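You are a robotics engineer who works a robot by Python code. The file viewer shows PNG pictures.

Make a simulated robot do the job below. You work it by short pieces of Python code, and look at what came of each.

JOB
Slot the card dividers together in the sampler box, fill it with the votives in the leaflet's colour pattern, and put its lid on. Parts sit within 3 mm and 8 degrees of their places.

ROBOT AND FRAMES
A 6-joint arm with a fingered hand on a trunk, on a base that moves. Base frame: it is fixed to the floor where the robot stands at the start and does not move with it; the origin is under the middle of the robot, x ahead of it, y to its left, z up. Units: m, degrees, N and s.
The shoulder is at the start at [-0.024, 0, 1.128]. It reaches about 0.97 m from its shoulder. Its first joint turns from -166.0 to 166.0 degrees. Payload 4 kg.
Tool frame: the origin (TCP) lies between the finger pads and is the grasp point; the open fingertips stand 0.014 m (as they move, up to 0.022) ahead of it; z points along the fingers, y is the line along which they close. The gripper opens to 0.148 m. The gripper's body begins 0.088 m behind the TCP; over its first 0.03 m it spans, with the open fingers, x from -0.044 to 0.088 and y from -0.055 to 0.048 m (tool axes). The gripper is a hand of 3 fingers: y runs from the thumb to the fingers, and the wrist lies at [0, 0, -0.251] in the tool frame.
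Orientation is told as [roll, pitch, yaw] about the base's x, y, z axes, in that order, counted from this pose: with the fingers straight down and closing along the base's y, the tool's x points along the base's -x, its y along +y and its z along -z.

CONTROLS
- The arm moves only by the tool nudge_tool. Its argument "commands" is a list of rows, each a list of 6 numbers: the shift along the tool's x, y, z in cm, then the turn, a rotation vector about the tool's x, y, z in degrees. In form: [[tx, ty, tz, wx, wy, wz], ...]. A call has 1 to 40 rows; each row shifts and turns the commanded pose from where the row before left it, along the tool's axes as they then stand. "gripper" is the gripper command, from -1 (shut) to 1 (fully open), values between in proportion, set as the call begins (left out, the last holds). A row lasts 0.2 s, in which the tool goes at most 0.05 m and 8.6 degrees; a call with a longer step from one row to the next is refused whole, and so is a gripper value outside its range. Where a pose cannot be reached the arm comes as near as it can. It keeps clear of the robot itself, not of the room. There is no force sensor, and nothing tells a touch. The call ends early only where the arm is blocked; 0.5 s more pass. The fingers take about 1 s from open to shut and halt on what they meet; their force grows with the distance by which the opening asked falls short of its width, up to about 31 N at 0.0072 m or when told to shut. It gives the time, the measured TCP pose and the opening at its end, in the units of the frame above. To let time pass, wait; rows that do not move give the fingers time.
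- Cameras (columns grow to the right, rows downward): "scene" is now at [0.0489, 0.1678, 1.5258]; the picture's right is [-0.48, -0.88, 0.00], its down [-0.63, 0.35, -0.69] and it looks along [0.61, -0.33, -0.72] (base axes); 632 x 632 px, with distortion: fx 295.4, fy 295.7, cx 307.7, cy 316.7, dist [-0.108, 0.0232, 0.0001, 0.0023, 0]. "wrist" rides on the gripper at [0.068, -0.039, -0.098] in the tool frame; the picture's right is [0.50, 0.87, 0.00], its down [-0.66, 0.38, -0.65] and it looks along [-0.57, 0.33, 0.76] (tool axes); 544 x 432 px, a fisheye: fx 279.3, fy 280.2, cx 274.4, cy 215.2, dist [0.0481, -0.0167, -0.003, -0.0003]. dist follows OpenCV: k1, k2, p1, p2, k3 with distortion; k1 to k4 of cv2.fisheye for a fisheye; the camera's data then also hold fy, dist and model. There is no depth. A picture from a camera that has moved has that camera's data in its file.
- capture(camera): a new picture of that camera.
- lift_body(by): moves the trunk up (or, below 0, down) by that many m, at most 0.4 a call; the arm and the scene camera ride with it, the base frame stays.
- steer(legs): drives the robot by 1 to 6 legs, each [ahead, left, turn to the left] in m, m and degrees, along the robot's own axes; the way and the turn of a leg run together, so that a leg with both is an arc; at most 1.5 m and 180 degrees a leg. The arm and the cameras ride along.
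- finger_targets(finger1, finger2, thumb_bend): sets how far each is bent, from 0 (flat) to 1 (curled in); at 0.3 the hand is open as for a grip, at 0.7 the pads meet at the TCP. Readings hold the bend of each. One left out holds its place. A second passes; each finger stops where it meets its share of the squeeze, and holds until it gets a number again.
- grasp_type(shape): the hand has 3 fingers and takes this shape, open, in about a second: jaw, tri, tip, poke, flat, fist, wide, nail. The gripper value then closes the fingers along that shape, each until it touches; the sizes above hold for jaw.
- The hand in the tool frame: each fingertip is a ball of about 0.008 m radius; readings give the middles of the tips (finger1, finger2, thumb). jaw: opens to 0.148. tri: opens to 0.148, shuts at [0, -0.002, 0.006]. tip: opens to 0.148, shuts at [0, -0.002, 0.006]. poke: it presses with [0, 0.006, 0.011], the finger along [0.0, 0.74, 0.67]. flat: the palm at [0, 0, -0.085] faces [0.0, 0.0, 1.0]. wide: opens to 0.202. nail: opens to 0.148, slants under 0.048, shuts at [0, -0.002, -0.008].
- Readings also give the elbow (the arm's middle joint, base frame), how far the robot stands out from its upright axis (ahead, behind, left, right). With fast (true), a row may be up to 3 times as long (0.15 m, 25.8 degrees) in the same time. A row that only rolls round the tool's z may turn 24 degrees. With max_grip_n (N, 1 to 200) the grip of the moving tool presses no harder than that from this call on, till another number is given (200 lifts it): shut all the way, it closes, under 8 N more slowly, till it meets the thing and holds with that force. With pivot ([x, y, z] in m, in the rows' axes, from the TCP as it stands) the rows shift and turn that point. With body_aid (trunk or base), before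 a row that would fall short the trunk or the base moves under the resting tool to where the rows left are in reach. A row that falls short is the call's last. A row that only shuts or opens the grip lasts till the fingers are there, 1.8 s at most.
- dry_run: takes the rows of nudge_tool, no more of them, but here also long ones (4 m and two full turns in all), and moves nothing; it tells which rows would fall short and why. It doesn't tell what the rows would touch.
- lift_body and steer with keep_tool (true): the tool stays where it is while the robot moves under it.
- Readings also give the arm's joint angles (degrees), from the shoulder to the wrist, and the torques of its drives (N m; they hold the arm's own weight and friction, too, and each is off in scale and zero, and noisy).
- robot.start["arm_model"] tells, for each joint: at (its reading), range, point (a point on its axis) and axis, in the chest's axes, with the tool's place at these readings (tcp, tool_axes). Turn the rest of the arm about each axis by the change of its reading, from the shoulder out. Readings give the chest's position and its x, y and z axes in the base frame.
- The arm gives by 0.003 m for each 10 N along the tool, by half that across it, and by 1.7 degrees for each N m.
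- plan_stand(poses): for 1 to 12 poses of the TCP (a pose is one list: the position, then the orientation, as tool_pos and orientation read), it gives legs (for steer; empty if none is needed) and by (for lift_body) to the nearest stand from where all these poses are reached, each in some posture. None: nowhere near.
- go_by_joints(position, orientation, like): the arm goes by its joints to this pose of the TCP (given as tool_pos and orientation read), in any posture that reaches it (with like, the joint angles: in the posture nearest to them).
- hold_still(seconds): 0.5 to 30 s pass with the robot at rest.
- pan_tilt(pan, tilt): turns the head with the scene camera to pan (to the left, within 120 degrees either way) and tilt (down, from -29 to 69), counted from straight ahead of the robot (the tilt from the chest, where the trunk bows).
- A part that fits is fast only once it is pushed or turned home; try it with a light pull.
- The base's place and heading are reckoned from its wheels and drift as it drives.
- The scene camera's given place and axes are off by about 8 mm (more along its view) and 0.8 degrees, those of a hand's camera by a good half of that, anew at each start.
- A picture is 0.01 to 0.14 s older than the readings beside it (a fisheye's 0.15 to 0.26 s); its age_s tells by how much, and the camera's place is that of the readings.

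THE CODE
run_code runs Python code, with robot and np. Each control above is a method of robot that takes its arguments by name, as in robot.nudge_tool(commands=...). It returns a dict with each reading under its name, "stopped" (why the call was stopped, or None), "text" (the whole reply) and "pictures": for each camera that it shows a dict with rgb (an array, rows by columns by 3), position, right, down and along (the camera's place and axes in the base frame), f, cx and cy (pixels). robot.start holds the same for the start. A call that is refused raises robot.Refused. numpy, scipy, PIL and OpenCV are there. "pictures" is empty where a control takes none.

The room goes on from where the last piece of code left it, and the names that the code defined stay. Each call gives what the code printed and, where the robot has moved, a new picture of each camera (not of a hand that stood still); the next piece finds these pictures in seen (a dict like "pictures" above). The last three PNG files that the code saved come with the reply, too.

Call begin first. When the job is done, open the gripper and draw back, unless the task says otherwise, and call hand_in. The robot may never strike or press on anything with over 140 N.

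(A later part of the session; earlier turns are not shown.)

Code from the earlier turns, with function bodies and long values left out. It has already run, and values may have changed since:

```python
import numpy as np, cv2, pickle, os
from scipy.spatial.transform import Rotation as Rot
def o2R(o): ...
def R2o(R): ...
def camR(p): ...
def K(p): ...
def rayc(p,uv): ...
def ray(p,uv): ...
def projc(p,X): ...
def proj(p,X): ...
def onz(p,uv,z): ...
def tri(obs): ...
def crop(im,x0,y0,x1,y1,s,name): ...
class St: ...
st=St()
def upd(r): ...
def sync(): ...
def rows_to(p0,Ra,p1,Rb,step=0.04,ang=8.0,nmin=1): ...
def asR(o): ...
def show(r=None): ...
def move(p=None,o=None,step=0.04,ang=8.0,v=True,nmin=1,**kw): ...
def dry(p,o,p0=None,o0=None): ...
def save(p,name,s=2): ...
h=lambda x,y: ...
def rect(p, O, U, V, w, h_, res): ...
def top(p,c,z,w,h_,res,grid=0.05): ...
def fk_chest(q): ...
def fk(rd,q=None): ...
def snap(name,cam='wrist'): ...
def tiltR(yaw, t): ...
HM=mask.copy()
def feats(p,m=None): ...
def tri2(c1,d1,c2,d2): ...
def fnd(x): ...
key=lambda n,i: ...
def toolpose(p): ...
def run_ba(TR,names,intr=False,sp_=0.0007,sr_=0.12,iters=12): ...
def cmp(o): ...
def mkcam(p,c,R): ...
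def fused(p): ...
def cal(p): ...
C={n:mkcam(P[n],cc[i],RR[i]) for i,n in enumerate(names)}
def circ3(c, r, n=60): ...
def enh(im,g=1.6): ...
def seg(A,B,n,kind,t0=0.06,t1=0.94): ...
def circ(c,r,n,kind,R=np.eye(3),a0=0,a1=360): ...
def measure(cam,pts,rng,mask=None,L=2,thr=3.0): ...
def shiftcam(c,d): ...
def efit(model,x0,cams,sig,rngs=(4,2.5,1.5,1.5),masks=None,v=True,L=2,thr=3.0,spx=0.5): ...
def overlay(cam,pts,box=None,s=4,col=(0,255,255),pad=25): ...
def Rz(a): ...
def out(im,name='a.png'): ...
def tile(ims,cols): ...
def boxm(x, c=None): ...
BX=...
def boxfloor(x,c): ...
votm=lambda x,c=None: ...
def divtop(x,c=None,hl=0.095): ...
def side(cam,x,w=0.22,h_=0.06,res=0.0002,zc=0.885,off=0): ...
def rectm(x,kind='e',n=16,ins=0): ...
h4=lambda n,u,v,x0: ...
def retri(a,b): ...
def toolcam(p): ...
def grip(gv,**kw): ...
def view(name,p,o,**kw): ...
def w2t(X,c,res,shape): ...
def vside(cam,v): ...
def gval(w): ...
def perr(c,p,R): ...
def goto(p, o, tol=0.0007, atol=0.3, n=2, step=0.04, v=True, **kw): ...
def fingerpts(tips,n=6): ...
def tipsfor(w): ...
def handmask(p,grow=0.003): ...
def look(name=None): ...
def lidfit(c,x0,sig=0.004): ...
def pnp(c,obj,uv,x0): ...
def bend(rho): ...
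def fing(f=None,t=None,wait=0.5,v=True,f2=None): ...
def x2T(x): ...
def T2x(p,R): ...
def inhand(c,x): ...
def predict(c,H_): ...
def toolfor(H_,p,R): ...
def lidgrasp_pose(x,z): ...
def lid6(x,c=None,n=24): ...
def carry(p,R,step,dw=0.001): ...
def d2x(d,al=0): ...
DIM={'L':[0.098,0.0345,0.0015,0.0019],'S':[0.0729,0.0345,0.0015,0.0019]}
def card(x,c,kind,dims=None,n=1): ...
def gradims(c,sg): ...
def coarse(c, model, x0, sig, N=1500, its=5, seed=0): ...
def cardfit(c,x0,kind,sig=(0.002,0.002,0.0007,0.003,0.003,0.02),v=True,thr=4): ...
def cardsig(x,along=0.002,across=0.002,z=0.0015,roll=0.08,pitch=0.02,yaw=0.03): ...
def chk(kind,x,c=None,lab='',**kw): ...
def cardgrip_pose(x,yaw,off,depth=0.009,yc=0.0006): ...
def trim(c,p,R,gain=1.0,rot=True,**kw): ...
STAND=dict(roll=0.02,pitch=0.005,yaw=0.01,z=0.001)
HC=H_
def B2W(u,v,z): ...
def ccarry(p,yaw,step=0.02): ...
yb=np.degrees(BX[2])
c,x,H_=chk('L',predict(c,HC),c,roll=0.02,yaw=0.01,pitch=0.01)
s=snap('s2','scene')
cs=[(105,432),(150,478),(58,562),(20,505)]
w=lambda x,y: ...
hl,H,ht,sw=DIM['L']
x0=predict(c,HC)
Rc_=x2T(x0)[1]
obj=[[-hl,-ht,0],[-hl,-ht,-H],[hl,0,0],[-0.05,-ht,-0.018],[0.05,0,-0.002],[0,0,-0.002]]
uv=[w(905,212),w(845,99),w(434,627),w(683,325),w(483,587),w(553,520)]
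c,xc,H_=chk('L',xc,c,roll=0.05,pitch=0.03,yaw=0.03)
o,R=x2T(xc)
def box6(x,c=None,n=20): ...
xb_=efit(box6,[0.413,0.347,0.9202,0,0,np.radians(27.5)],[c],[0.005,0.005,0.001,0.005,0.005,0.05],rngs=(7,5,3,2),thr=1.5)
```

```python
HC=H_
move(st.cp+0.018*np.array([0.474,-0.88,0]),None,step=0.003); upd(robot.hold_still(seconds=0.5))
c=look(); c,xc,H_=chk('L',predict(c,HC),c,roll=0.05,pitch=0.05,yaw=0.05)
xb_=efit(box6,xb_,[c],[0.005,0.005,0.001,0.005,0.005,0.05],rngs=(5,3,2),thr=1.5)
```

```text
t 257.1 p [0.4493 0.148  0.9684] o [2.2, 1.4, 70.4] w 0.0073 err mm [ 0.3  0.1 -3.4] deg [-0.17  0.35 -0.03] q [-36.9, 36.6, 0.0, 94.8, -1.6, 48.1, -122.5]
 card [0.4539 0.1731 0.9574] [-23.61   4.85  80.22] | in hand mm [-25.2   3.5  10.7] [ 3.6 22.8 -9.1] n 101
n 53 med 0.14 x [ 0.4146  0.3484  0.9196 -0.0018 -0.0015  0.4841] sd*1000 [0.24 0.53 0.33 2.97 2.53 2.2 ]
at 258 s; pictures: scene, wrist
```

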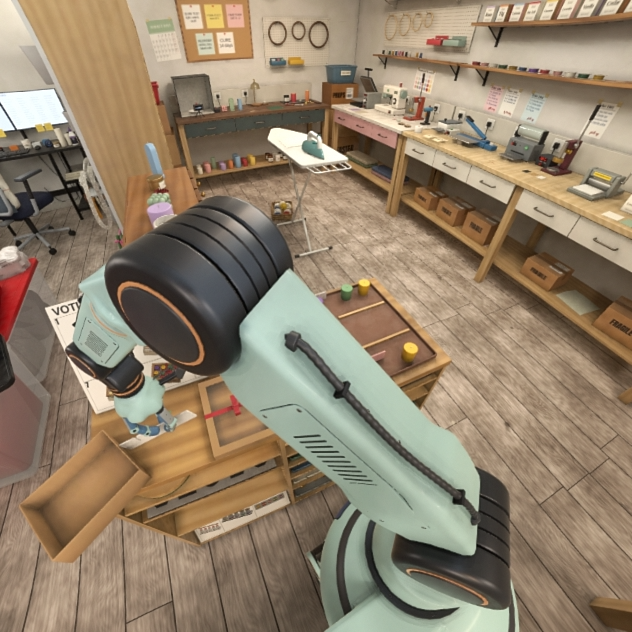

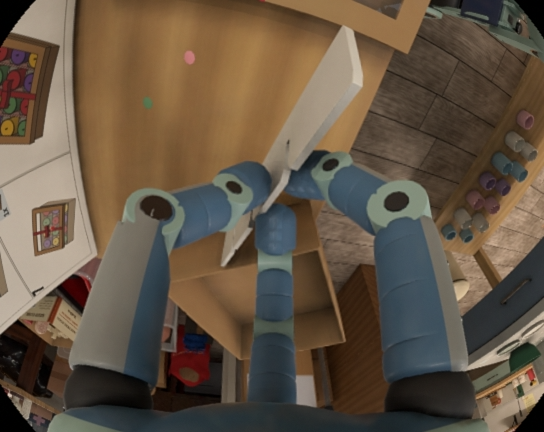

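```python
def corners(x,kind='L'):
    hl,H=DIM[kind][:2];o,R=x2T(x); return np.array([o+R@[a,0,z] for a in(-hl,hl) for z in(0,-H)])
def wallgap(K_): o,R=x2T(xb_); return -((K_-o)@R[:,1])-0.1014
print(corners(xc),wallgap(corners(xc)),st.r['fingertips'])
HC=H_
move(st.cp+0.012*np.array([0.7,-0.7,0])+[0,0,-0.018],Rz(np.radians(-14))@st.cR,step=0.003,ang=2); upd(robot.hold_still(seconds=0.5))
c=look(); c,xc,H_=chk('L',predict(c,HC),c,roll=0.08,pitch=0.08,yaw=0.08,z=0.003,across=0.003)
print(corners(xc),wallgap(corners(xc)),st.r['fingertips'])
out(overlay(c,card(xc,c,'L')+box6(xb_),box=(100,0,440,380),s=2.5))
```

```text
[[0.439  0.0849 0.9974]
 [0.4362 0.0711 0.9659]
 [0.4689 0.2613 0.9174]
 [0.466  0.2475 0.8859]] [0.1434 0.1542 0.001  0.0118] [[0.0119, 0.0071, 0.0066], [-0.0119, 0.0108, 0.0063], [-0.0006, -0.0081, 0.0054]]
t 259.4 p [0.4567 0.1399 0.9512] o [1.9, 1.5, 56.6] w 0.004 err mm [-0.7  0.4 -2.6] deg [-0.33  0.19  0.18] q [-35.5, 38.2, 0.0, 95.2, -1.4, 45.7, -110.0]
 card [0.4677 0.161  0.942 ] [-19.93  11.76  63.25] | in hand mm [-24.    2.3   8.7] [ 1.8 21.7 -6.3] n 102
[[0.4276 0.0802 0.9805]
 [0.4207 0.0685 0.9487]
 [0.5078 0.2417 0.9036]
 [0.5009 0.23   0.8719]] [0.1422 0.1492 0.0364 0.0435] [[0.0117, 0.0066, 0.0056], [-0.0115, 0.0106, 0.0059], [-0.0006, -0.0081, 0.0054]]
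at 260 s; pictures: scene, wrist, a.png
```

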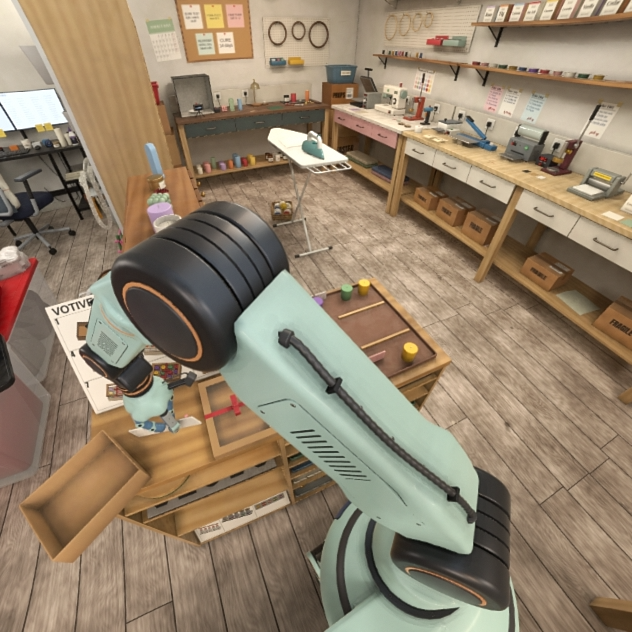

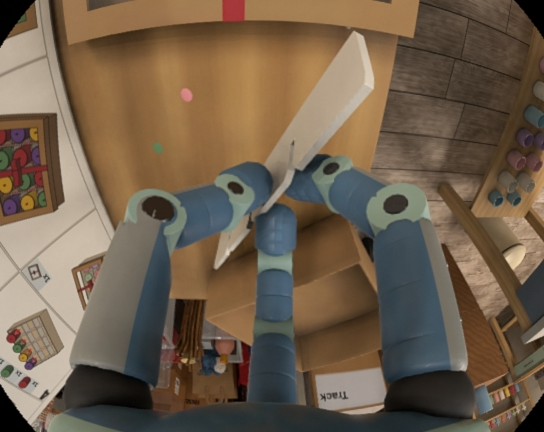

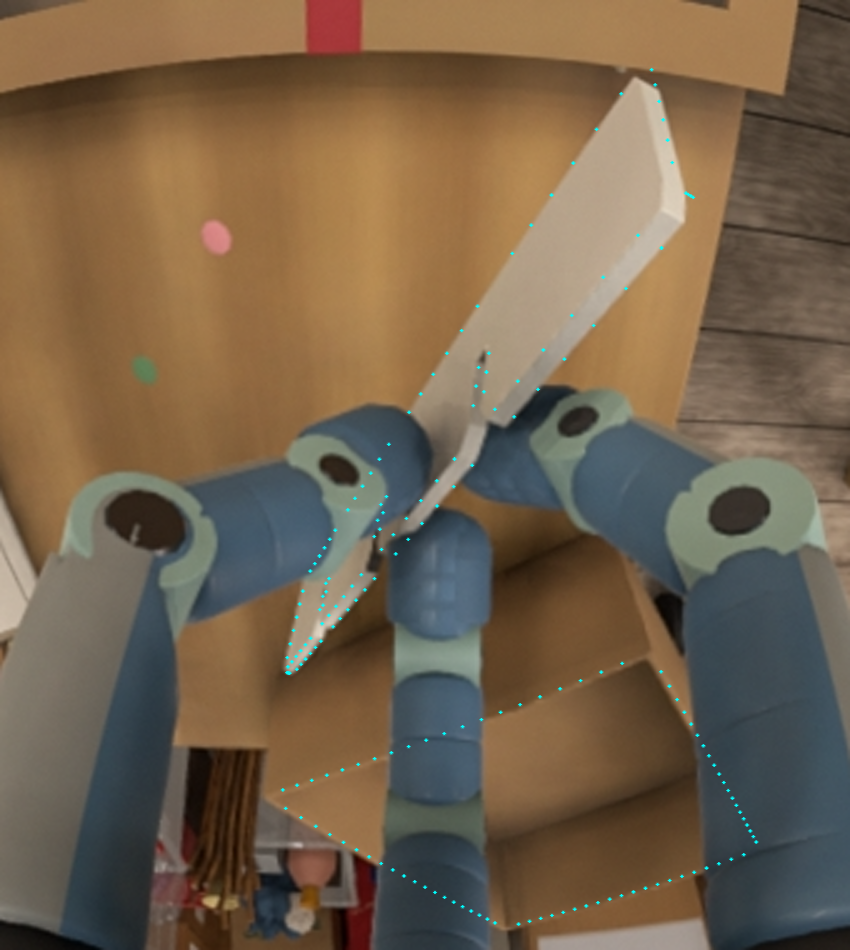

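```python
HC=H_
move(st.cp+[0.008,0.010,-0.010],Rz(np.radians(-10))@st.cR,step=0.003,ang=2); upd(robot.hold_still(seconds=0.5))
c=look(); c,xc,H_=chk('L',predict(c,HC),c,roll=0.08,pitch=0.08,yaw=0.08,z=0.003,across=0.003); print(corners(xc))
def pivot_guess(c,xc,dz):
    # expected pose after the hand went down by dz with the low corner on the bench
    o,R=x2T(xc); K_=corners(xc); g0=o+R[:,0]*-0.025; arm=0.123
    drop=dz-max(0,K_[:,2].min()-0.860); a=max(0,drop)/arm
    a=min(a,-np.arcsin(R[2,0])); Rn=R@Rot.from_rotvec([0,-a,0]).as_matrix()
    return T2x(g0+[0,0,-dz]+Rn[:,0]*0.025,Rn)
move(st.cp+[0,0,-0.022],None,step=0.003); upd(robot.hold_still(seconds=0.5))
c=look(); c,xc,H_=chk('L',pivot_guess(c,xc,0.022),c,roll=0.08,pitch=0.05,yaw=0.08,z=0.003,across=0.003,along=0.003); print(corners(xc),st.r['fingertips'])
out(overlay(c,card(xc,c,'L'),box=(100,0,440,380),s=2.5))
```

```text
t 261.5 p [0.4649 0.1508 0.941 ] o [2.0, 1.4, 46.4] w 0.004 err mm [-0.5  1.3 -2.8] deg [-0.15  0.25 -0.03] q [-35.6, 40.6, 0.0, 92.4, -0.7, 45.6, -100.3]
 card [0.4797 0.1696 0.9315] [-17.16  14.42  52.9 ] | in hand mm [-23.6   2.7   9.6] [ 2.2 21.2 -6.1] n 103
[[0.4253 0.0971 0.9688]
 [0.4169 0.087  0.9369]
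 [0.5341 0.2421 0.8942]
 [0.5256 0.2321 0.8623]]
t 263.9 p [0.4662 0.1496 0.9179] o [2.0, 1.4, 46.4] w 0.0039 err mm [ 0.8  0.1 -3.9] deg [-0.15  0.25 -0.03] q [-35.4, 42.8, 0.0, 92.6, -0.7, 43.1, -100.4]
 card [0.4818 0.1705 0.9131] [-8.28  9.07 52.44] | in hand mm [-25.6   2.6   4.7] [ 0.6 11.  -5.9] n 125
[[0.4237 0.0943 0.9337]
 [0.4183 0.0893 0.8999]
 [0.5399 0.2467 0.8926]
 [0.5345 0.2417 0.8589]] [[0.0122, 0.0071, 0.0051], [-0.0115, 0.0106, 0.0059], [-0.0006, -0.0081, 0.0054]]
at 264 s; pictures: scene, wrist, a.png
```

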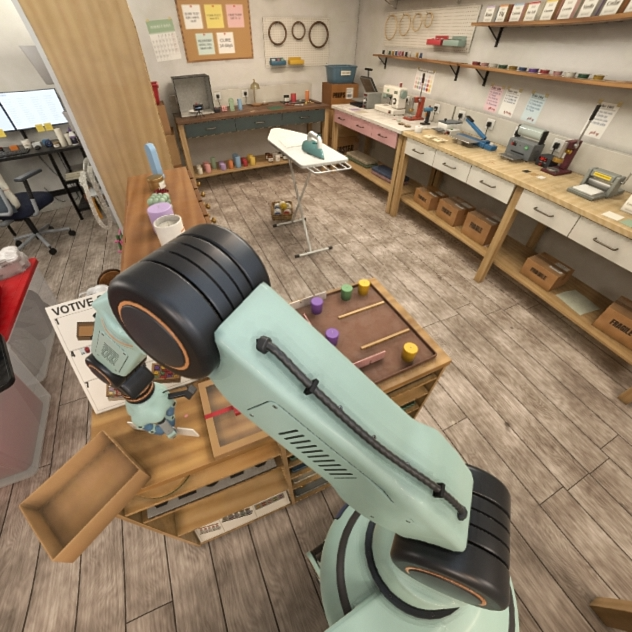

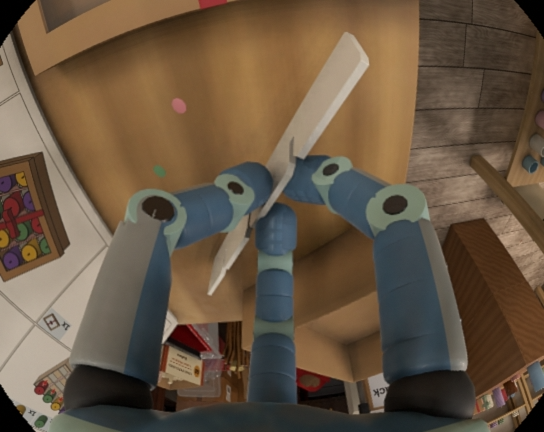

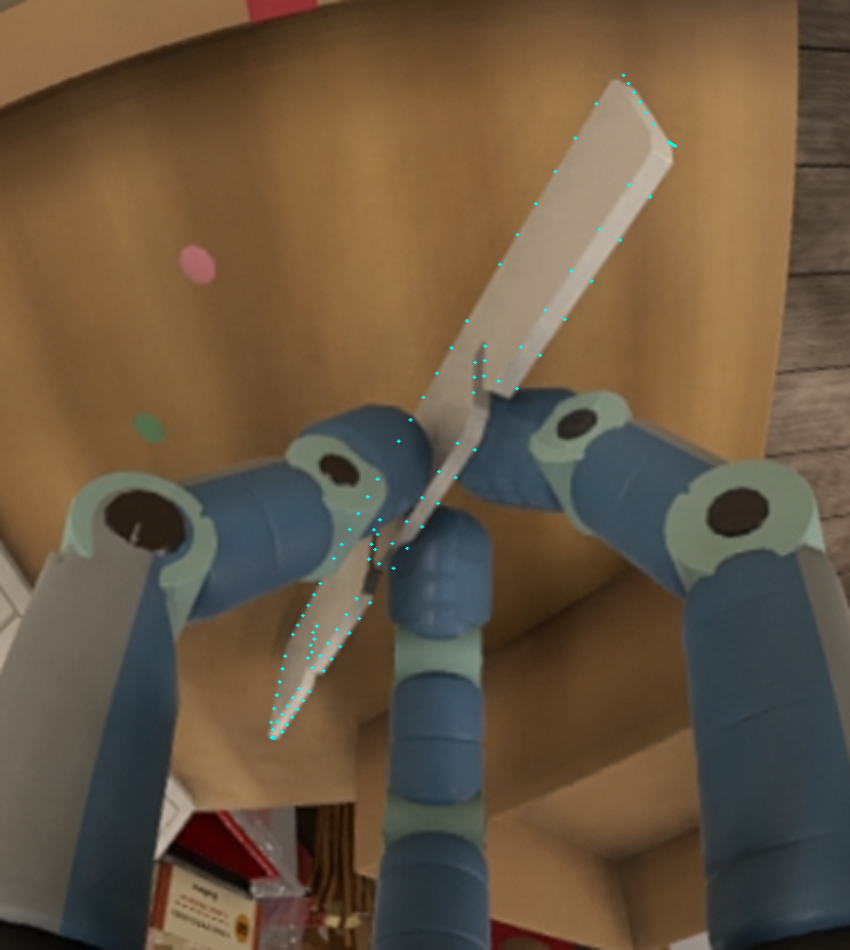

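```python
move(st.cp+[0,0,-0.025],[0,0,R2o(st.cR)[2]],step=0.003); upd(robot.hold_still(seconds=0.5))
c=look(); g_=pivot_guess(c,xc,0.025); g_[3:5]=0; c,xc,H_=chk('L',g_,c,roll=0.06,pitch=0.02,yaw=0.05,z=0.002,across=0.003,along=0.003); print(corners(xc),st.r['fingertips'],st.r['joint torques'])
```

```text
t 266.7 p [0.4662 0.1495 0.8942] o [0.1, 0.2, 46.3] w 0.0038 err mm [ 0.8 -0.  -2.6] deg [-0.08  0.21 -0.12] q [-36.1, 44.7, 0.0, 94.1, -3.3, 38.4, -97.8]
 card [0.4813 0.1705 0.8927] [-0.19 -0.   51.97] | in hand mm [-26.1   3.1   0.8] [ 0.3 -0.1 -5.6] n 131
[[0.4209 0.0933 0.893 ]
 [0.4209 0.0932 0.8585]
 [0.5417 0.2477 0.8924]
 [0.5417 0.2476 0.8579]] [[0.0098, 0.0067, 0.0049], [-0.0108, 0.01, 0.0056], [-0.0004, -0.0065, 0.006]] [-1.37, -22.76, 0.0, -3.98, -0.02, 0.15, -0.13]
at 267 s; pictures: scene, wrist
```

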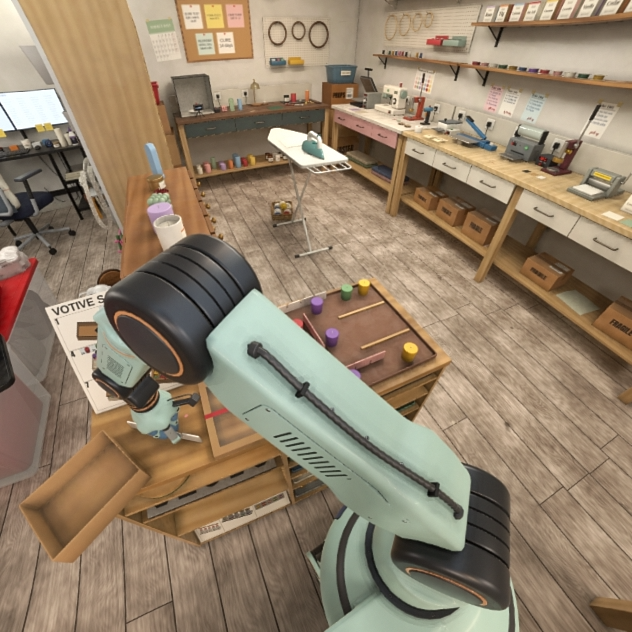

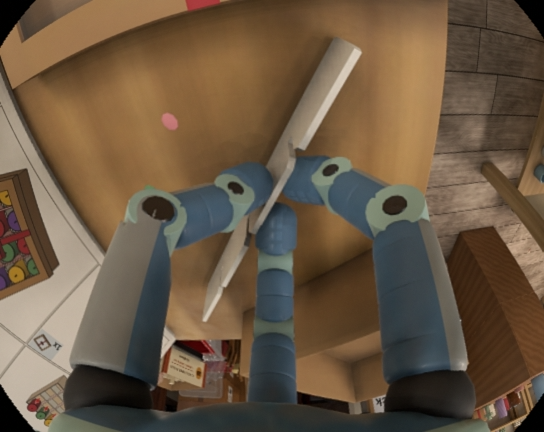

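```python
fing(0.021,0.012); c,xc,H_=chk('L',xc,roll=0.05,pitch=0.005,yaw=0.03,z=0.001)
fing(0.026,0.018); c,xc,H_=chk('L',xc,**STAND)
Gp,GR=cardgrip_pose(xc,np.degrees(xc[5]),0.025,depth=0.010,yc=0.002); trim(c,Gp,GR,nmin=4)
c,xc,H_=chk('L',xc,**STAND)
```

```text
tips [[0.0176, 0.0105, 0.0043], [-0.0184, 0.0103, 0.0062], [0.0002, -0.014, 0.0061]] w 0.0156
 card [0.4827 0.1693 0.8933] [ 1.14  2.44 52.02] | in hand mm [-26.2   1.3   0.1] [-2.4  0.5 -5.7] n 157
tips [[0.0226, 0.0125, 0.0046], [-0.0231, 0.0129, 0.0057], [-0.0004, -0.0189, 0.0059]] w 0.0242
 card [0.4813 0.1704 0.8927] [ 0.09  0.06 51.86] | in hand mm [-26.    2.9   0.6] [ 0.1 -0.2 -5.5] n 166
 card [0.4815 0.1705 0.8927] [-0.07  0.11 51.93] | in hand mm [-25.2  -2.5  -4. ] [-0.2 -0.1 -0.1] n 170
at 272 s; pictures: scene, wrist
```

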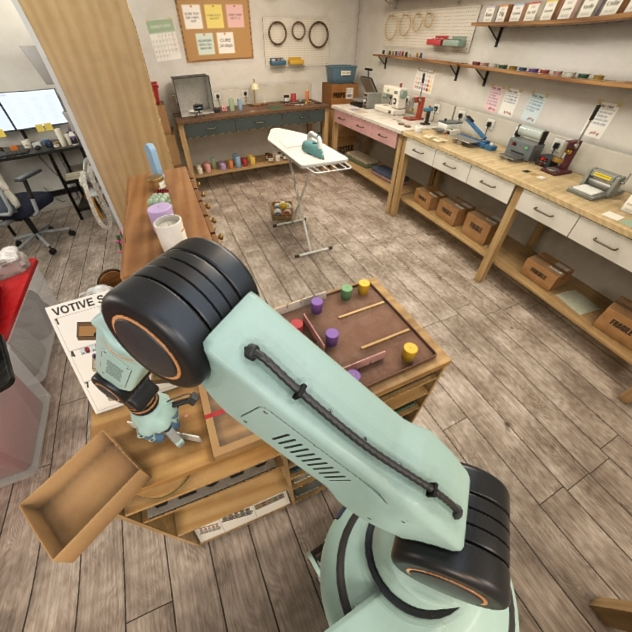

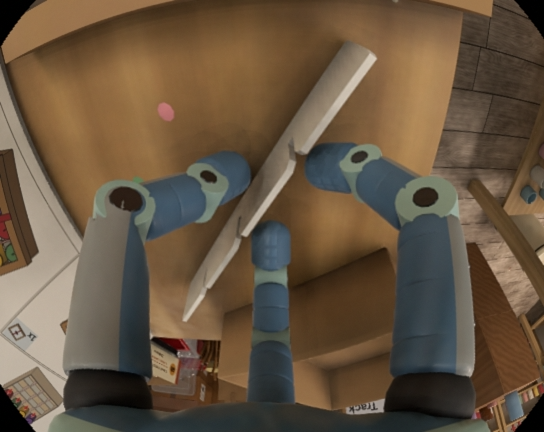

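```python
move(st.cp+0.0015*st.cR[:,1],None,v=False)
grip(gval(0.022),max_grip_n=7); upd(robot.hold_still(seconds=0.5)); print(st.w,st.r['fingertips']); c,xc,H_=chk('L',xc,roll=0.03,pitch=0.005,yaw=0.01,z=0.001)
grip(-1); 
for i in range(3): upd(robot.hold_still(seconds=1.0)); print(st.w,st.r['fingertips'],st.r['bend'])
c,xc,H_=chk('L',xc,roll=0.1,yaw=0.06)
```

```text
0.022 [[0.0165, 0.0105, 0.0061], [-0.0163, 0.0104, 0.0059], [0.0, -0.0197, 0.006]]
 card [0.4809 0.1705 0.8932] [-0.05  0.17 51.9 ] | in hand mm [-25.4  -3.5  -4. ] [-0.2 -0.1 -0.1] n 171
0.0013 [[0.0057, 0.0038, 0.0061], [-0.0067, 0.0044, 0.0057], [0.0005, -0.0101, 0.0063]] [0.7, 0.7, 0.69]
0.0013 [[0.0057, 0.0038, 0.0061], [-0.0067, 0.0044, 0.0057], [0.0005, -0.0101, 0.0063]] [0.7, 0.7, 0.69]
0.0013 [[0.0057, 0.0038, 0.0061], [-0.0067, 0.0044, 0.0057], [0.0005, -0.0101, 0.0063]] [0.7, 0.7, 0.69]
 card [0.4804 0.171  0.8941] [ 0.61  0.69 51.49] | in hand mm [-25.4  -2.8  -4.9] [-1.  -0.2  0.3] n 142
at 278 s; pictures: scene, wrist
```

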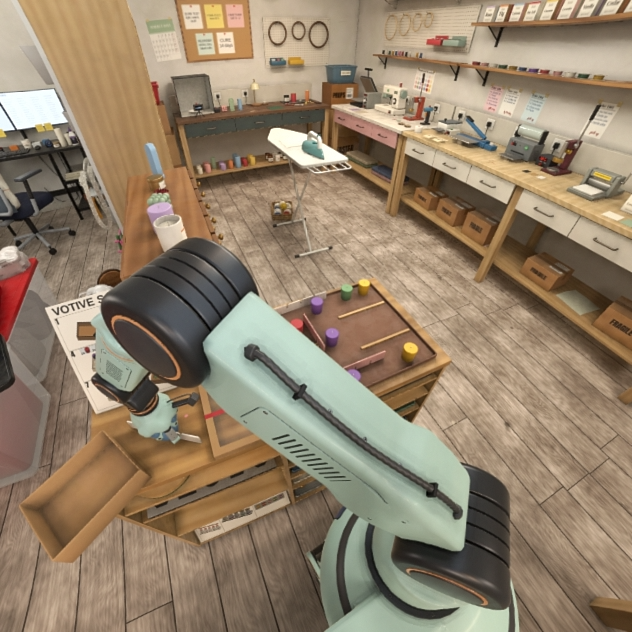

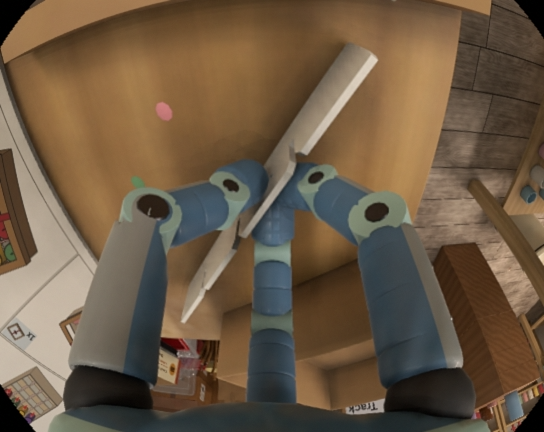

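```python
HC=H_
move(st.cp+[0,0,0.008],None,step=0.004); upd(robot.hold_still(seconds=0.5)); c=look(); c,xc,H_=chk('L',predict(c,HC),c,roll=0.06,yaw=0.03); HC=H_
upd(robot.nudge_tool(commands=[[0,0,-4.0,0,0,0],[0,0,0,0,0,0],[0,0,3.0,0,0,0],[0,0,-3.0,0,0,0],[0,0,3.0,0,0,0],[0,0,-3.0,0,0,0],[0,0,0,0,0,0]]+[[0,0,1.0,0,0,0]]*4)); upd(robot.hold_still(seconds=2)); c=look(); c,xc,H_=chk('L',predict(c,HC),c,roll=0.06,yaw=0.03); print(st.w)
```

```text
t 279.2 p [0.4636 0.1523 0.898 ] o [-0.1, 0.1, 51.8] w 0.0013 err mm [ 0.6 -0.5 -2.1] deg [-0.2   0.27 -0.16] q [-36.7, 44.3, 0.0, 94.2, -3.9, 38.6, -102.2]
 card [0.4809 0.1718 0.9024] [ 0.64  0.7  51.54] | in hand mm [-25.4  -2.8  -5. ] [-1.1 -0.2  0.3] n 143
 card [0.4805 0.1705 0.9022] [ 0.83  0.66 51.55] | in hand mm [-25.4  -2.8  -5.1] [-1.1 -0.4  0.2] n 142
0.0011
at 284 s; pictures: scene, wrist
```

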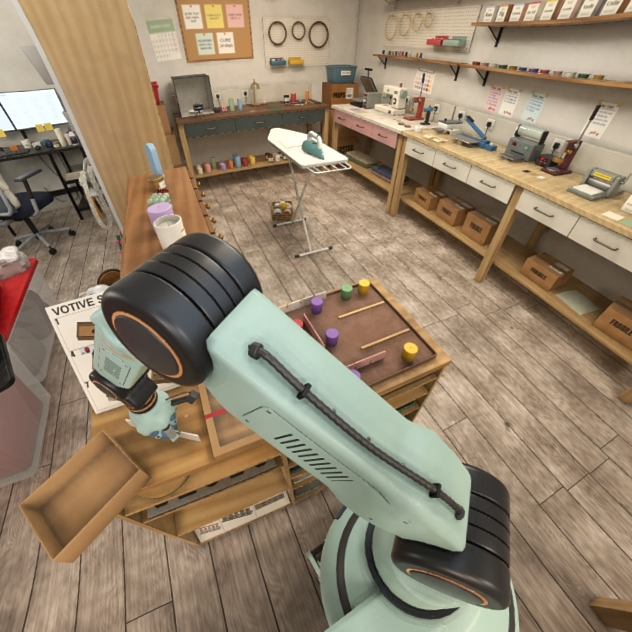

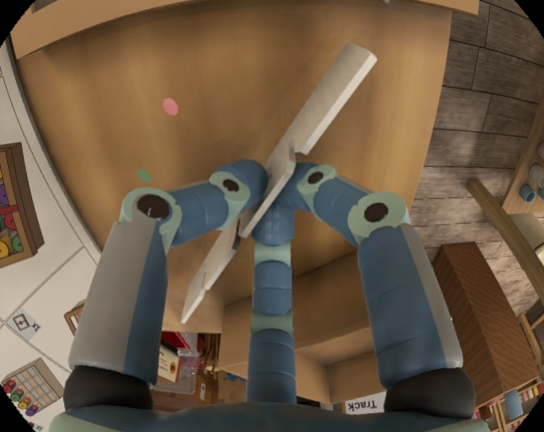

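```python
HC=H_; w0=st.w
def check_held(kind='L',tol=0.002,atol=2.5):
    global HC
    upd(robot.hold_still(seconds=0.5)); c=look(); c,x,H_=chk(kind,predict(c,HC),c,roll=0.02,yaw=0.015,pitch=0.015,along=0.001,across=0.001,z=0.001)
    a=np.degrees(Rot.from_matrix(H_[1]@HC[1].T).magnitude())
    if st.nin<(85 if kind=='L' else 55) or a>atol or np.linalg.norm(H_[0]-HC[0])>tol: raise RuntimeError('card moved in hand')
    return c,x,H_
ccarry([0.478,0.165,1.02],51.5,0.012); check_held()
ccarry([0.47,-0.1,1.02],-4.5); check_held()
ccarry([0.5344,-0.4063,1.0],-4.5); ccarry([0.5344,-0.4063,0.91],-4.5,0.015); c,x,H_=check_held()
```

```text
card [0.4778 0.1659 1.0174] [-0.14  0.42 51.55] | in hand mm [-25.4  -2.8  -5.1] [-1.1 -0.6  0.2] n 140
 card [ 0.4705 -0.1     1.0171] [ 0.33 -0.25 -4.55] | in hand mm [-25.5  -3.1  -5.1] [-1.7 -0.6  0.2] n 132
 card [ 0.5337 -0.4066  0.9077] [ 0.56 -0.24 -4.38] | in hand mm [-25.6  -3.1  -5.1] [-1.9 -0.6  0.1] n 142
at 297 s; pictures: scene, wrist
```

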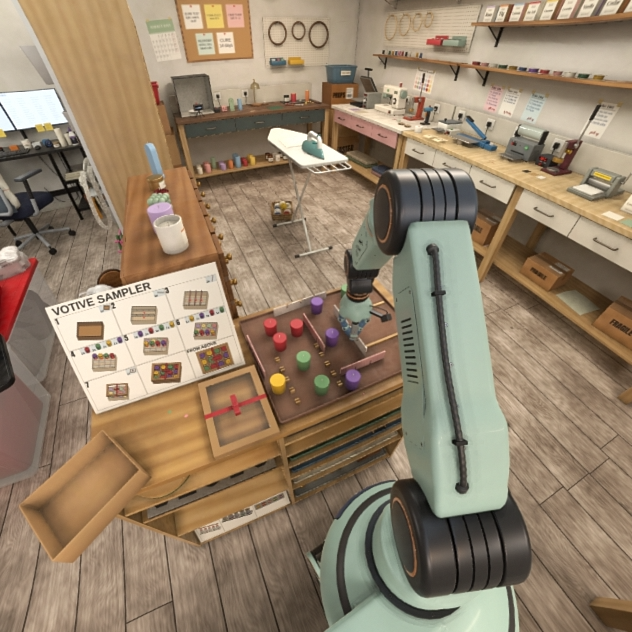

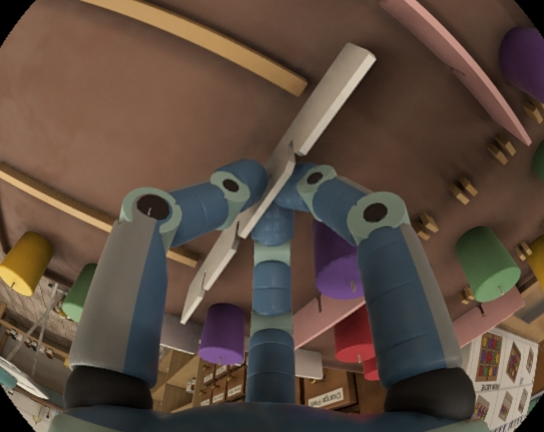

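```python
HC=H_
p,R=toolfor(HC,[0.5344,-0.4063,0.8992],Rz(np.radians(-4.5))); trim(c,p,R,step=0.003)
c=look(); c,x,H_=chk('L',predict(c,HC),c,roll=0.02,yaw=0.015,pitch=0.015); print(st.r['joint torques'])
fing(0.0155,0.0135); c,x,H_=chk('L',x,roll=0.05,pitch=0.01,yaw=0.02)
fing(0.024,0.020); c,x,H_=chk('L',x,roll=0.05,pitch=0.01,yaw=0.02)
```

```text
card [ 0.5343 -0.4063  0.8993] [ 0.39  0.25 -4.37] | in hand mm [-25.5  -3.1  -5.3] [-2.  -0.8  0.1] n 143
[0.3, -22.92, -0.12, -4.0, -0.02, 0.1, -0.14]
tips [[0.0149, 0.0083, 0.0057], [-0.0148, 0.009, 0.006], [0.0005, -0.0138, 0.0064]] w 0.012
 card [ 0.5338 -0.4069  0.899 ] [ 0.12  0.13 -3.17] | in hand mm [-25.2  -3.8  -5. ] [-1.7 -1.  -1.1] n 156
tips [[0.0211, 0.011, 0.0058], [-0.021, 0.0125, 0.006], [0.0002, -0.0204, 0.0056]] w 0.0239
 card [ 0.5338 -0.4069  0.899 ] [ 0.09  0.11 -3.18] | in hand mm [-25.2  -3.7  -5. ] [-1.7 -1.  -1.1] n 174
at 301 s; pictures: scene, wrist
```

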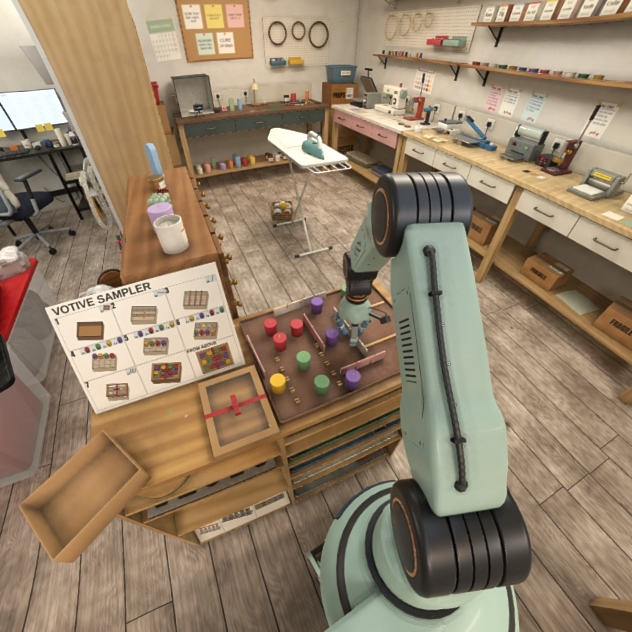

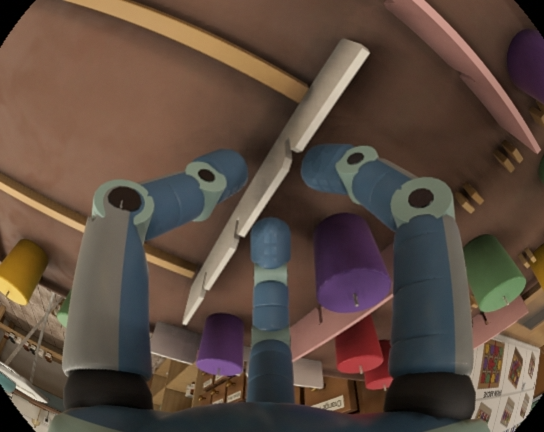

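```python
XL2=x.copy()
move(st.cp+[0,0,0.03],None,step=0.006,v=False); move(st.cp+[0,0,0.09],None,v=False)
grip(gval(0.04),max_grip_n=15)
move([0.46,0.0,1.03],[0,0,10],v=False); move([0.46,0.25,1.01],[0,0,28]); upd(robot.hold_still(seconds=0.5)); c=look()
xb_=efit(box6,xb_,[c],[0.005,0.005,0.001,0.005,0.005,0.05],rngs=(6,4,3,2),thr=1.5); print(np.degrees(xb_[3:]))
out(overlay(c,box6(xb_),box=(0,0,544,432),s=2))
```

```text
t 309.1 p [0.4601 0.2498 1.0065] o [-0.2, 0.2, 28.0] w 0.0398 err mm [ 0.1 -0.2 -3.5] deg [-0.27  0.08  0.  ] q [-44.7, 42.8, 0.0, 76.1, -3.3, 58.8, -71.8]
n 60 med 0.11 x [ 0.4138  0.3487  0.92   -0.0025 -0.0001  0.4806] sd*1000 [0.1  0.14 0.27 3.27 2.48 1.36]
[-0.1461 -0.0078 27.5335]
at 310 s; pictures: scene, wrist, a.png
```

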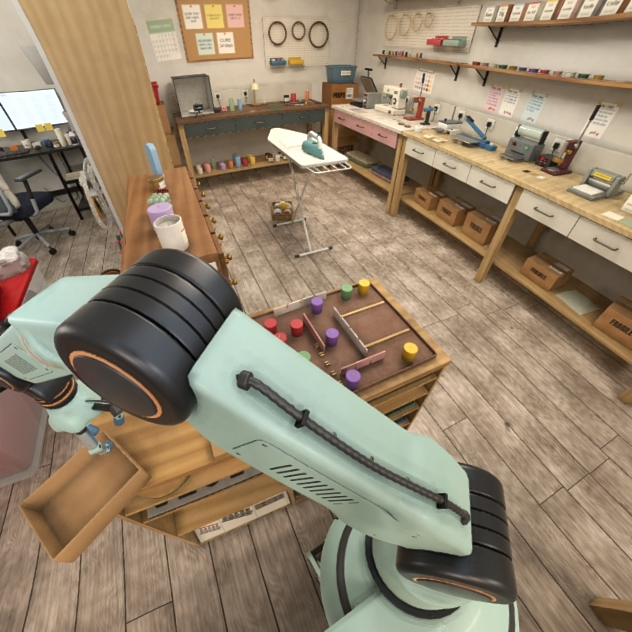

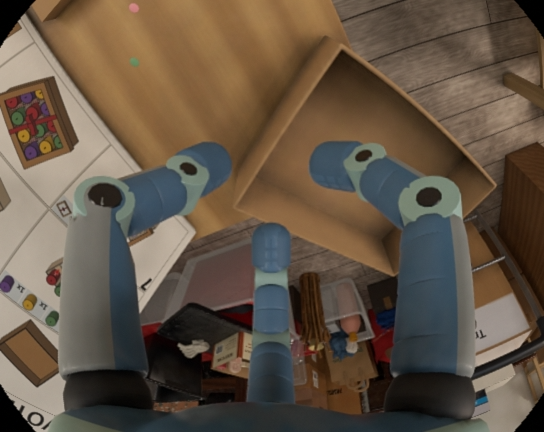

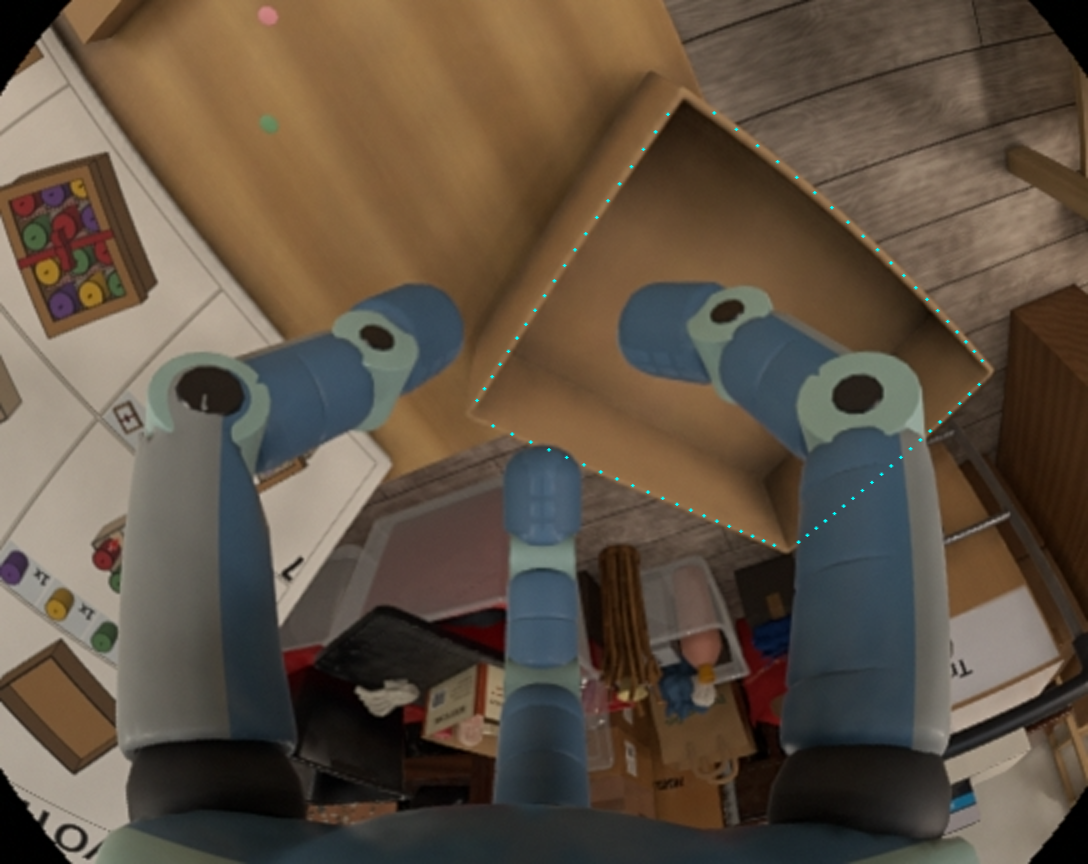

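```python
def boxfit(c,x0,sig=0.003,syaw=0.03,v=True,mask=None):
    # rim inner and outer edges; box level at its known height
    def mod(x,c):
        o,R=x2T(x);pts=[]
        for ins,kind in((0.0013,'in'),(-0.0013,'e')):
            a,b=BX[4]-ins,BX[5]-ins
            K_=[o+R@np.array(v) for v in([a,b,0],[-a,b,0],[-a,-b,0],[a,-b,0])]
            pts+=sum([seg(K_[i],K_[(i+1)%4],30,'+' if kind=='in' else 'e') for i in range(4)],[])
        return pts
    x0=np.array(x0,float); sg=[sig,sig,0.0007,0.002,0.002,syaw]
    if mask is not None: c=dict(c); c['mask']=mask
    x1,sc=coarse(c,mod,x0,sg,N=500,its=5)
    x=efit2(mod,x0,x1,[c],sg,rngs=(2.5,1.5,1.5),L=2,thr=2,v=False)
    st.bpts=mod(x,c); m=measure(c,st.bpts,1.5,c['mask'],2,2)
    if v: print('  box',x[:3],np.degrees(x[3:]).round(2),'n',len(m))
    return x
xb2=boxfit(c,xb_)
o,R=x2T(xb_); Wc=o-R[:,1]*BX[5]; Rt=o2R([0,0,np.degrees(xb_[5])]); Gp=np.r_[Wc[:2],0.912]+0.002*Rt[:,1]
c=goto(Gp+[0,0,0.035],Rt,n=1); xb2=boxfit(c,xb_)
o,R=x2T(xb2); Wc=o-R[:,1]*BX[5]; Gp=np.r_[Wc[:2],0.912]+0.002*Rt[:,1]
trim(c,Gp,Rt,rot=False,step=0.006); c=look(); xb2=boxfit(c,xb2); o,R=x2T(xb2); print('wall in tool',c['TR'].T@(o-R[:,1]*BX[5]-c['TP']))
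out(overlay(c,st.bpts,box=(0,0,544,432),s=2))
```

```text
box [0.414  0.3487 0.9199] [-0.14  0.08 27.63] n 175
 goto err mm [-1.5 -1.3  2.9] deg [ 0.14 -0.08  0.01]
 goto err mm [-0.6 -0.3  0.8] deg [ 0.16 -0.07  0.06]
  box [0.4141 0.3492 0.9198] [-0.14  0.07 27.63] n 170
  box [0.4146 0.3495 0.9202] [-0.13  0.1  27.74] n 158
wall in tool [-0.0015 -0.0021 -0.0072]
at 314 s; pictures: scene, wrist, a.png
```

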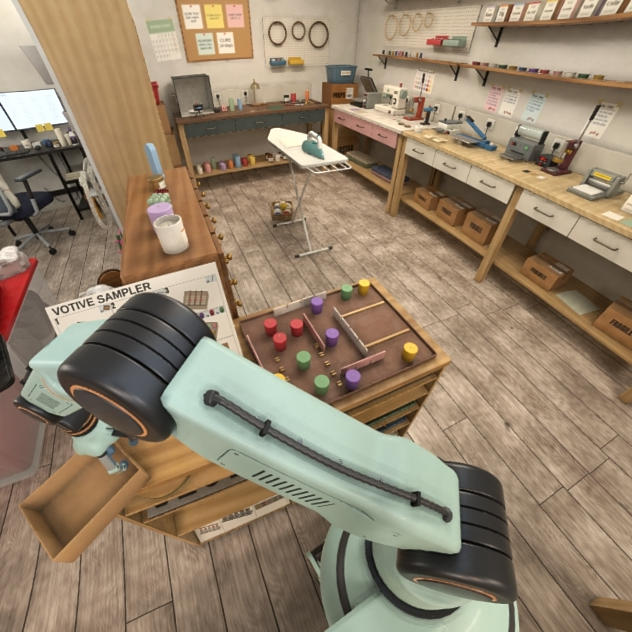

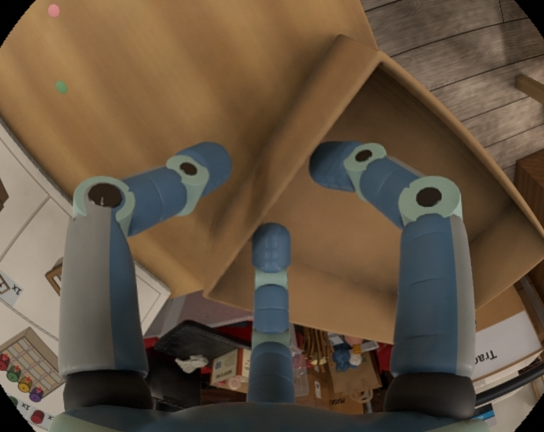

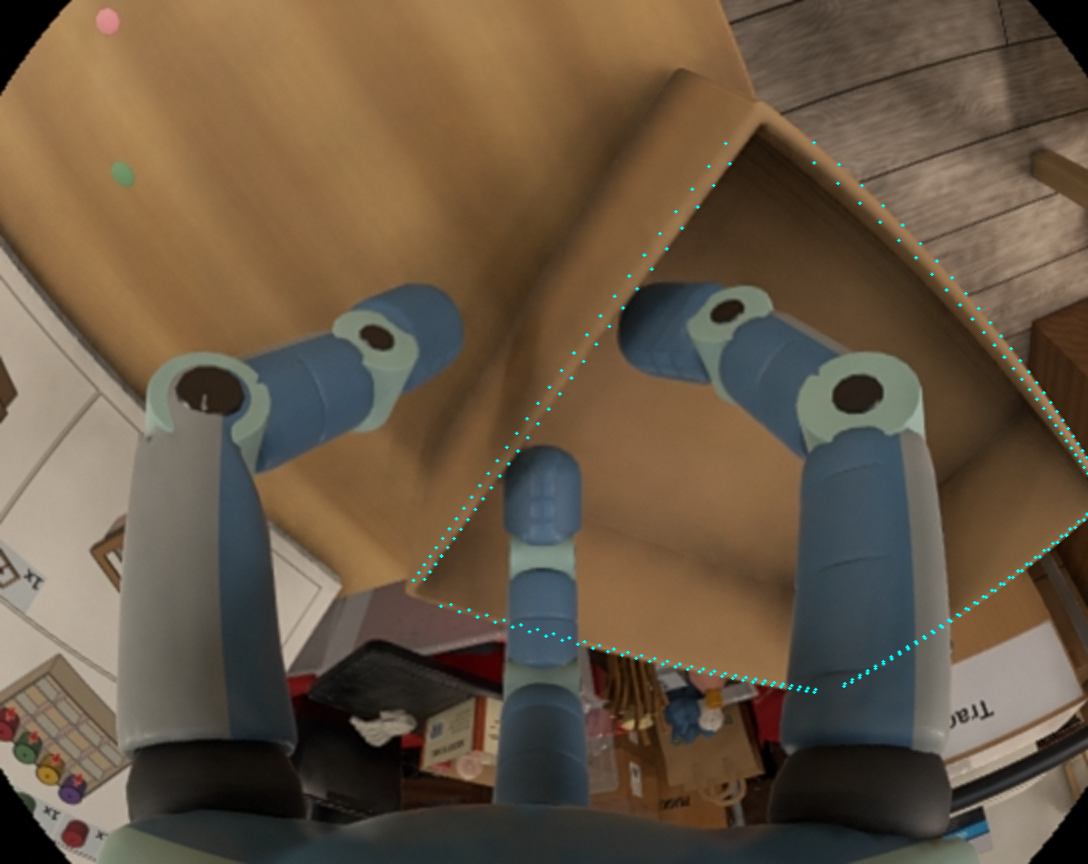

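```python
grip(gval(0.022),max_grip_n=7); upd(robot.hold_still(seconds=0.5))
grip(-1); upd(robot.hold_still(seconds=2)); print(st.w,st.r['fingertips'])
c=look(); xb2=boxfit(c,xb2); HB=inhand(c,xb2)
move(st.cp+[0.003,-0.05,0],None,step=0.004); upd(robot.hold_still(seconds=0.5)); c=look(); xb2=boxfit(c,predict(c,HB),syaw=0.06); print(st.w)
```

```text
0.0047 [[0.007, 0.0049, 0.005], [-0.0057, 0.003, 0.0053], [0.0, -0.0104, 0.0067]]
  box [0.415  0.3488 0.9201] [-0.31  0.03 27.08] n 145
t 321.8 p [0.4617 0.2101 0.912 ] o [0.0, 0.1, 27.5] w 0.0045 err mm [ 0.9 -1.  -4.1] deg [-0.16  0.16 -0.04] q [-41.4, 47.0, 0.0, 85.5, -3.7, 44.8, -73.6]
  box [0.4218 0.2988 0.9201] [-0.21  0.17 24.61] n 150
0.0045
at 322 s; pictures: scene, wrist
```

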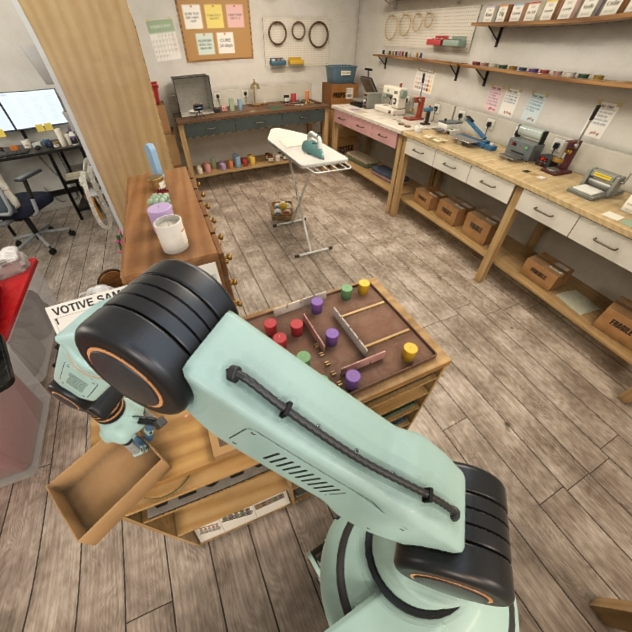

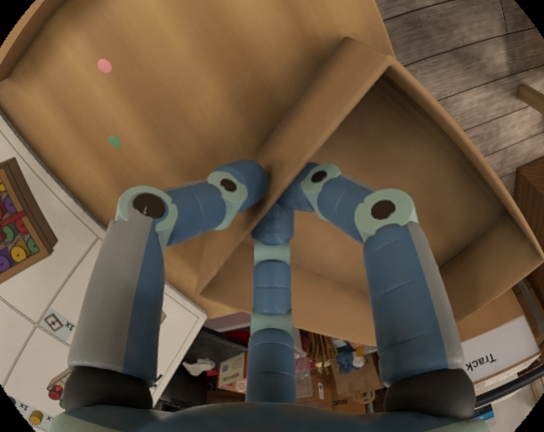

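```python
grip(-1,max_grip_n=15); upd(robot.hold_still(seconds=1.0)); c=look(); xb2=boxfit(c,xb2); HB=inhand(c,xb2)
def slidebox(c,xb2,xy,yaw,step=0.005):
    dR=Rz(np.radians(yaw)-xb2[5]); o=xb2[:3]
    pn=np.r_[xy,o[2]]+dR@(c['TP']-o); e=pn-c['TP']; e[2]=0
    H_=inhand(c,xb2); move(st.cp+e,dR@st.cR,step=step,ang=1.5,v=False); upd(robot.hold_still(seconds=0.5)); c=look()
    return c,boxfit(c,predict(c,H_),syaw=0.06,sig=0.005)
c,xb2=slidebox(c,xb2,[0.455,0.25],10); print(st.w)
c,xb2=slidebox(c,xb2,[0.470,0.205],-3); print(st.w)
```

```text
box [0.4217 0.2989 0.9203] [-0.17  0.18 24.67] n 151
  box [0.447  0.2489 0.9199] [-0.06  0.13 13.7 ] n 136
0.0041
  box [0.4684 0.205  0.9192] [ 0.01  0.07 -0.86] n 130
0.0041
at 330 s; pictures: scene, wrist
```

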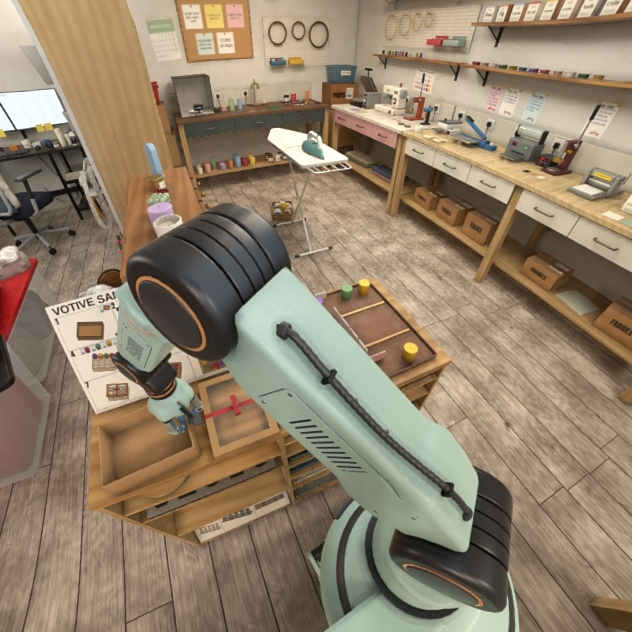

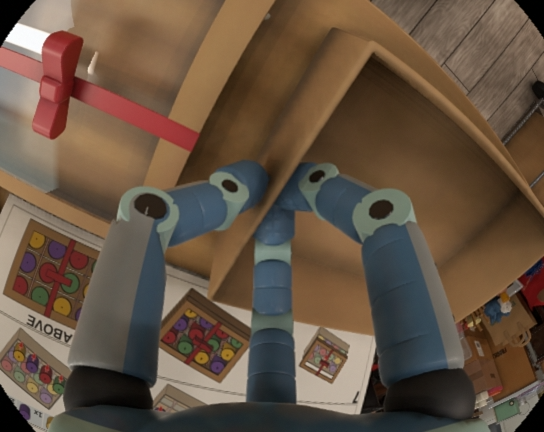

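```python
c,xb2=slidebox(c,xb2,[0.4736,0.186],-6.65,step=0.003)
if abs(np.degrees(xb2[5])+6.65)>1: c,xb2=slidebox(c,xb2,[0.4736,0.1855],-6.65,step=0.003)
grip(gval(0.03)); upd(robot.hold_still(seconds=1.0)); c=look(); xb2=boxfit(c,xb2)
move(st.cp+[0,0,0.03],None,step=0.008,v=False); move(st.cp+[0,0,0.07],None,v=False); grip(1)
bn2=[]
for i,(p_,y) in enumerate([((0.45,0.18,1.02),-35),((0.46,0.17,1.02),10),((0.46,0.15,1.02),55),((0.47,0.17,1.02),100)]):
    view('b%d'%i,p_,[0,0,y]); C['b%d'%i]['mask']=HM; bn2.append('b%d'%i)
BXN=efit(boxm,[xb2[0],xb2[1],xb2[5],0.9202,BX[4],BX[5]],[C[n] for n in bn2],[0.01,0.01,0.1,0.001,1e-4,1e-4],thr=1.5); print(np.degrees(BXN[2]))
for n in bn2: boxfit(C[n],[BXN[0],BXN[1],BXN[3],0,0,BXN[2]])
```

```text
box [0.4731 0.1879 0.9197] [-0.1   0.02 -6.27] n 135
  box [0.4729 0.1872 0.9194] [ 0.08  0.12 -6.24] n 150
b0 TP [0.4495 0.1819 1.0171] err [-0.5  1.9 -2.9] [ 0.03  0.43 -0.02] w 0.1475 q [-40.2, 34.0, 0.0, 90.2, -2.7, 53.3, -13.2]
b1 TP [0.4593 0.1695 1.0159] err [-0.7 -0.5 -4.1] [-0.11  0.62 -0.21] w 0.1475 q [-38.6, 34.2, 0.0, 89.9, -2.7, 53.5, -59.7]
b2 TP [0.4593 0.1492 1.0161] err [-0.7 -0.8 -3.9] [ 0.05  0.44 -0.1 ] w 0.1475 q [-36.8, 32.3, 0.0, 93.2, -2.5, 51.8, -106.7]
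b3 TP [0.4706 0.1712 1.0159] err [ 0.6  1.2 -4.1] [-0.07  0.35  0.13] w 0.1475 q [-38.0, 35.2, 0.0, 87.9, -2.7, 54.2, -150.8]
n 271 med 0.33 x [ 0.4711  0.1866 -0.109   0.9195  0.0751  0.0998] sd*1000 [0.05 0.06 0.76 0.12 0.06 0.06]
-6.247148655184152
  box [0.4722 0.1865 0.9192] [-0.06  0.02 -6.23] n 230
  box [0.4709 0.1861 0.9194] [-0.08 -0.02 -6.3 ] n 202
  box [0.4709 0.1863 0.9199] [-0.    0.07 -6.  ] n 212
  box [0.4715 0.1872 0.9198] [-0.02  0.06 -6.03] n 190
at 347 s; pictures: scene, wrist
```

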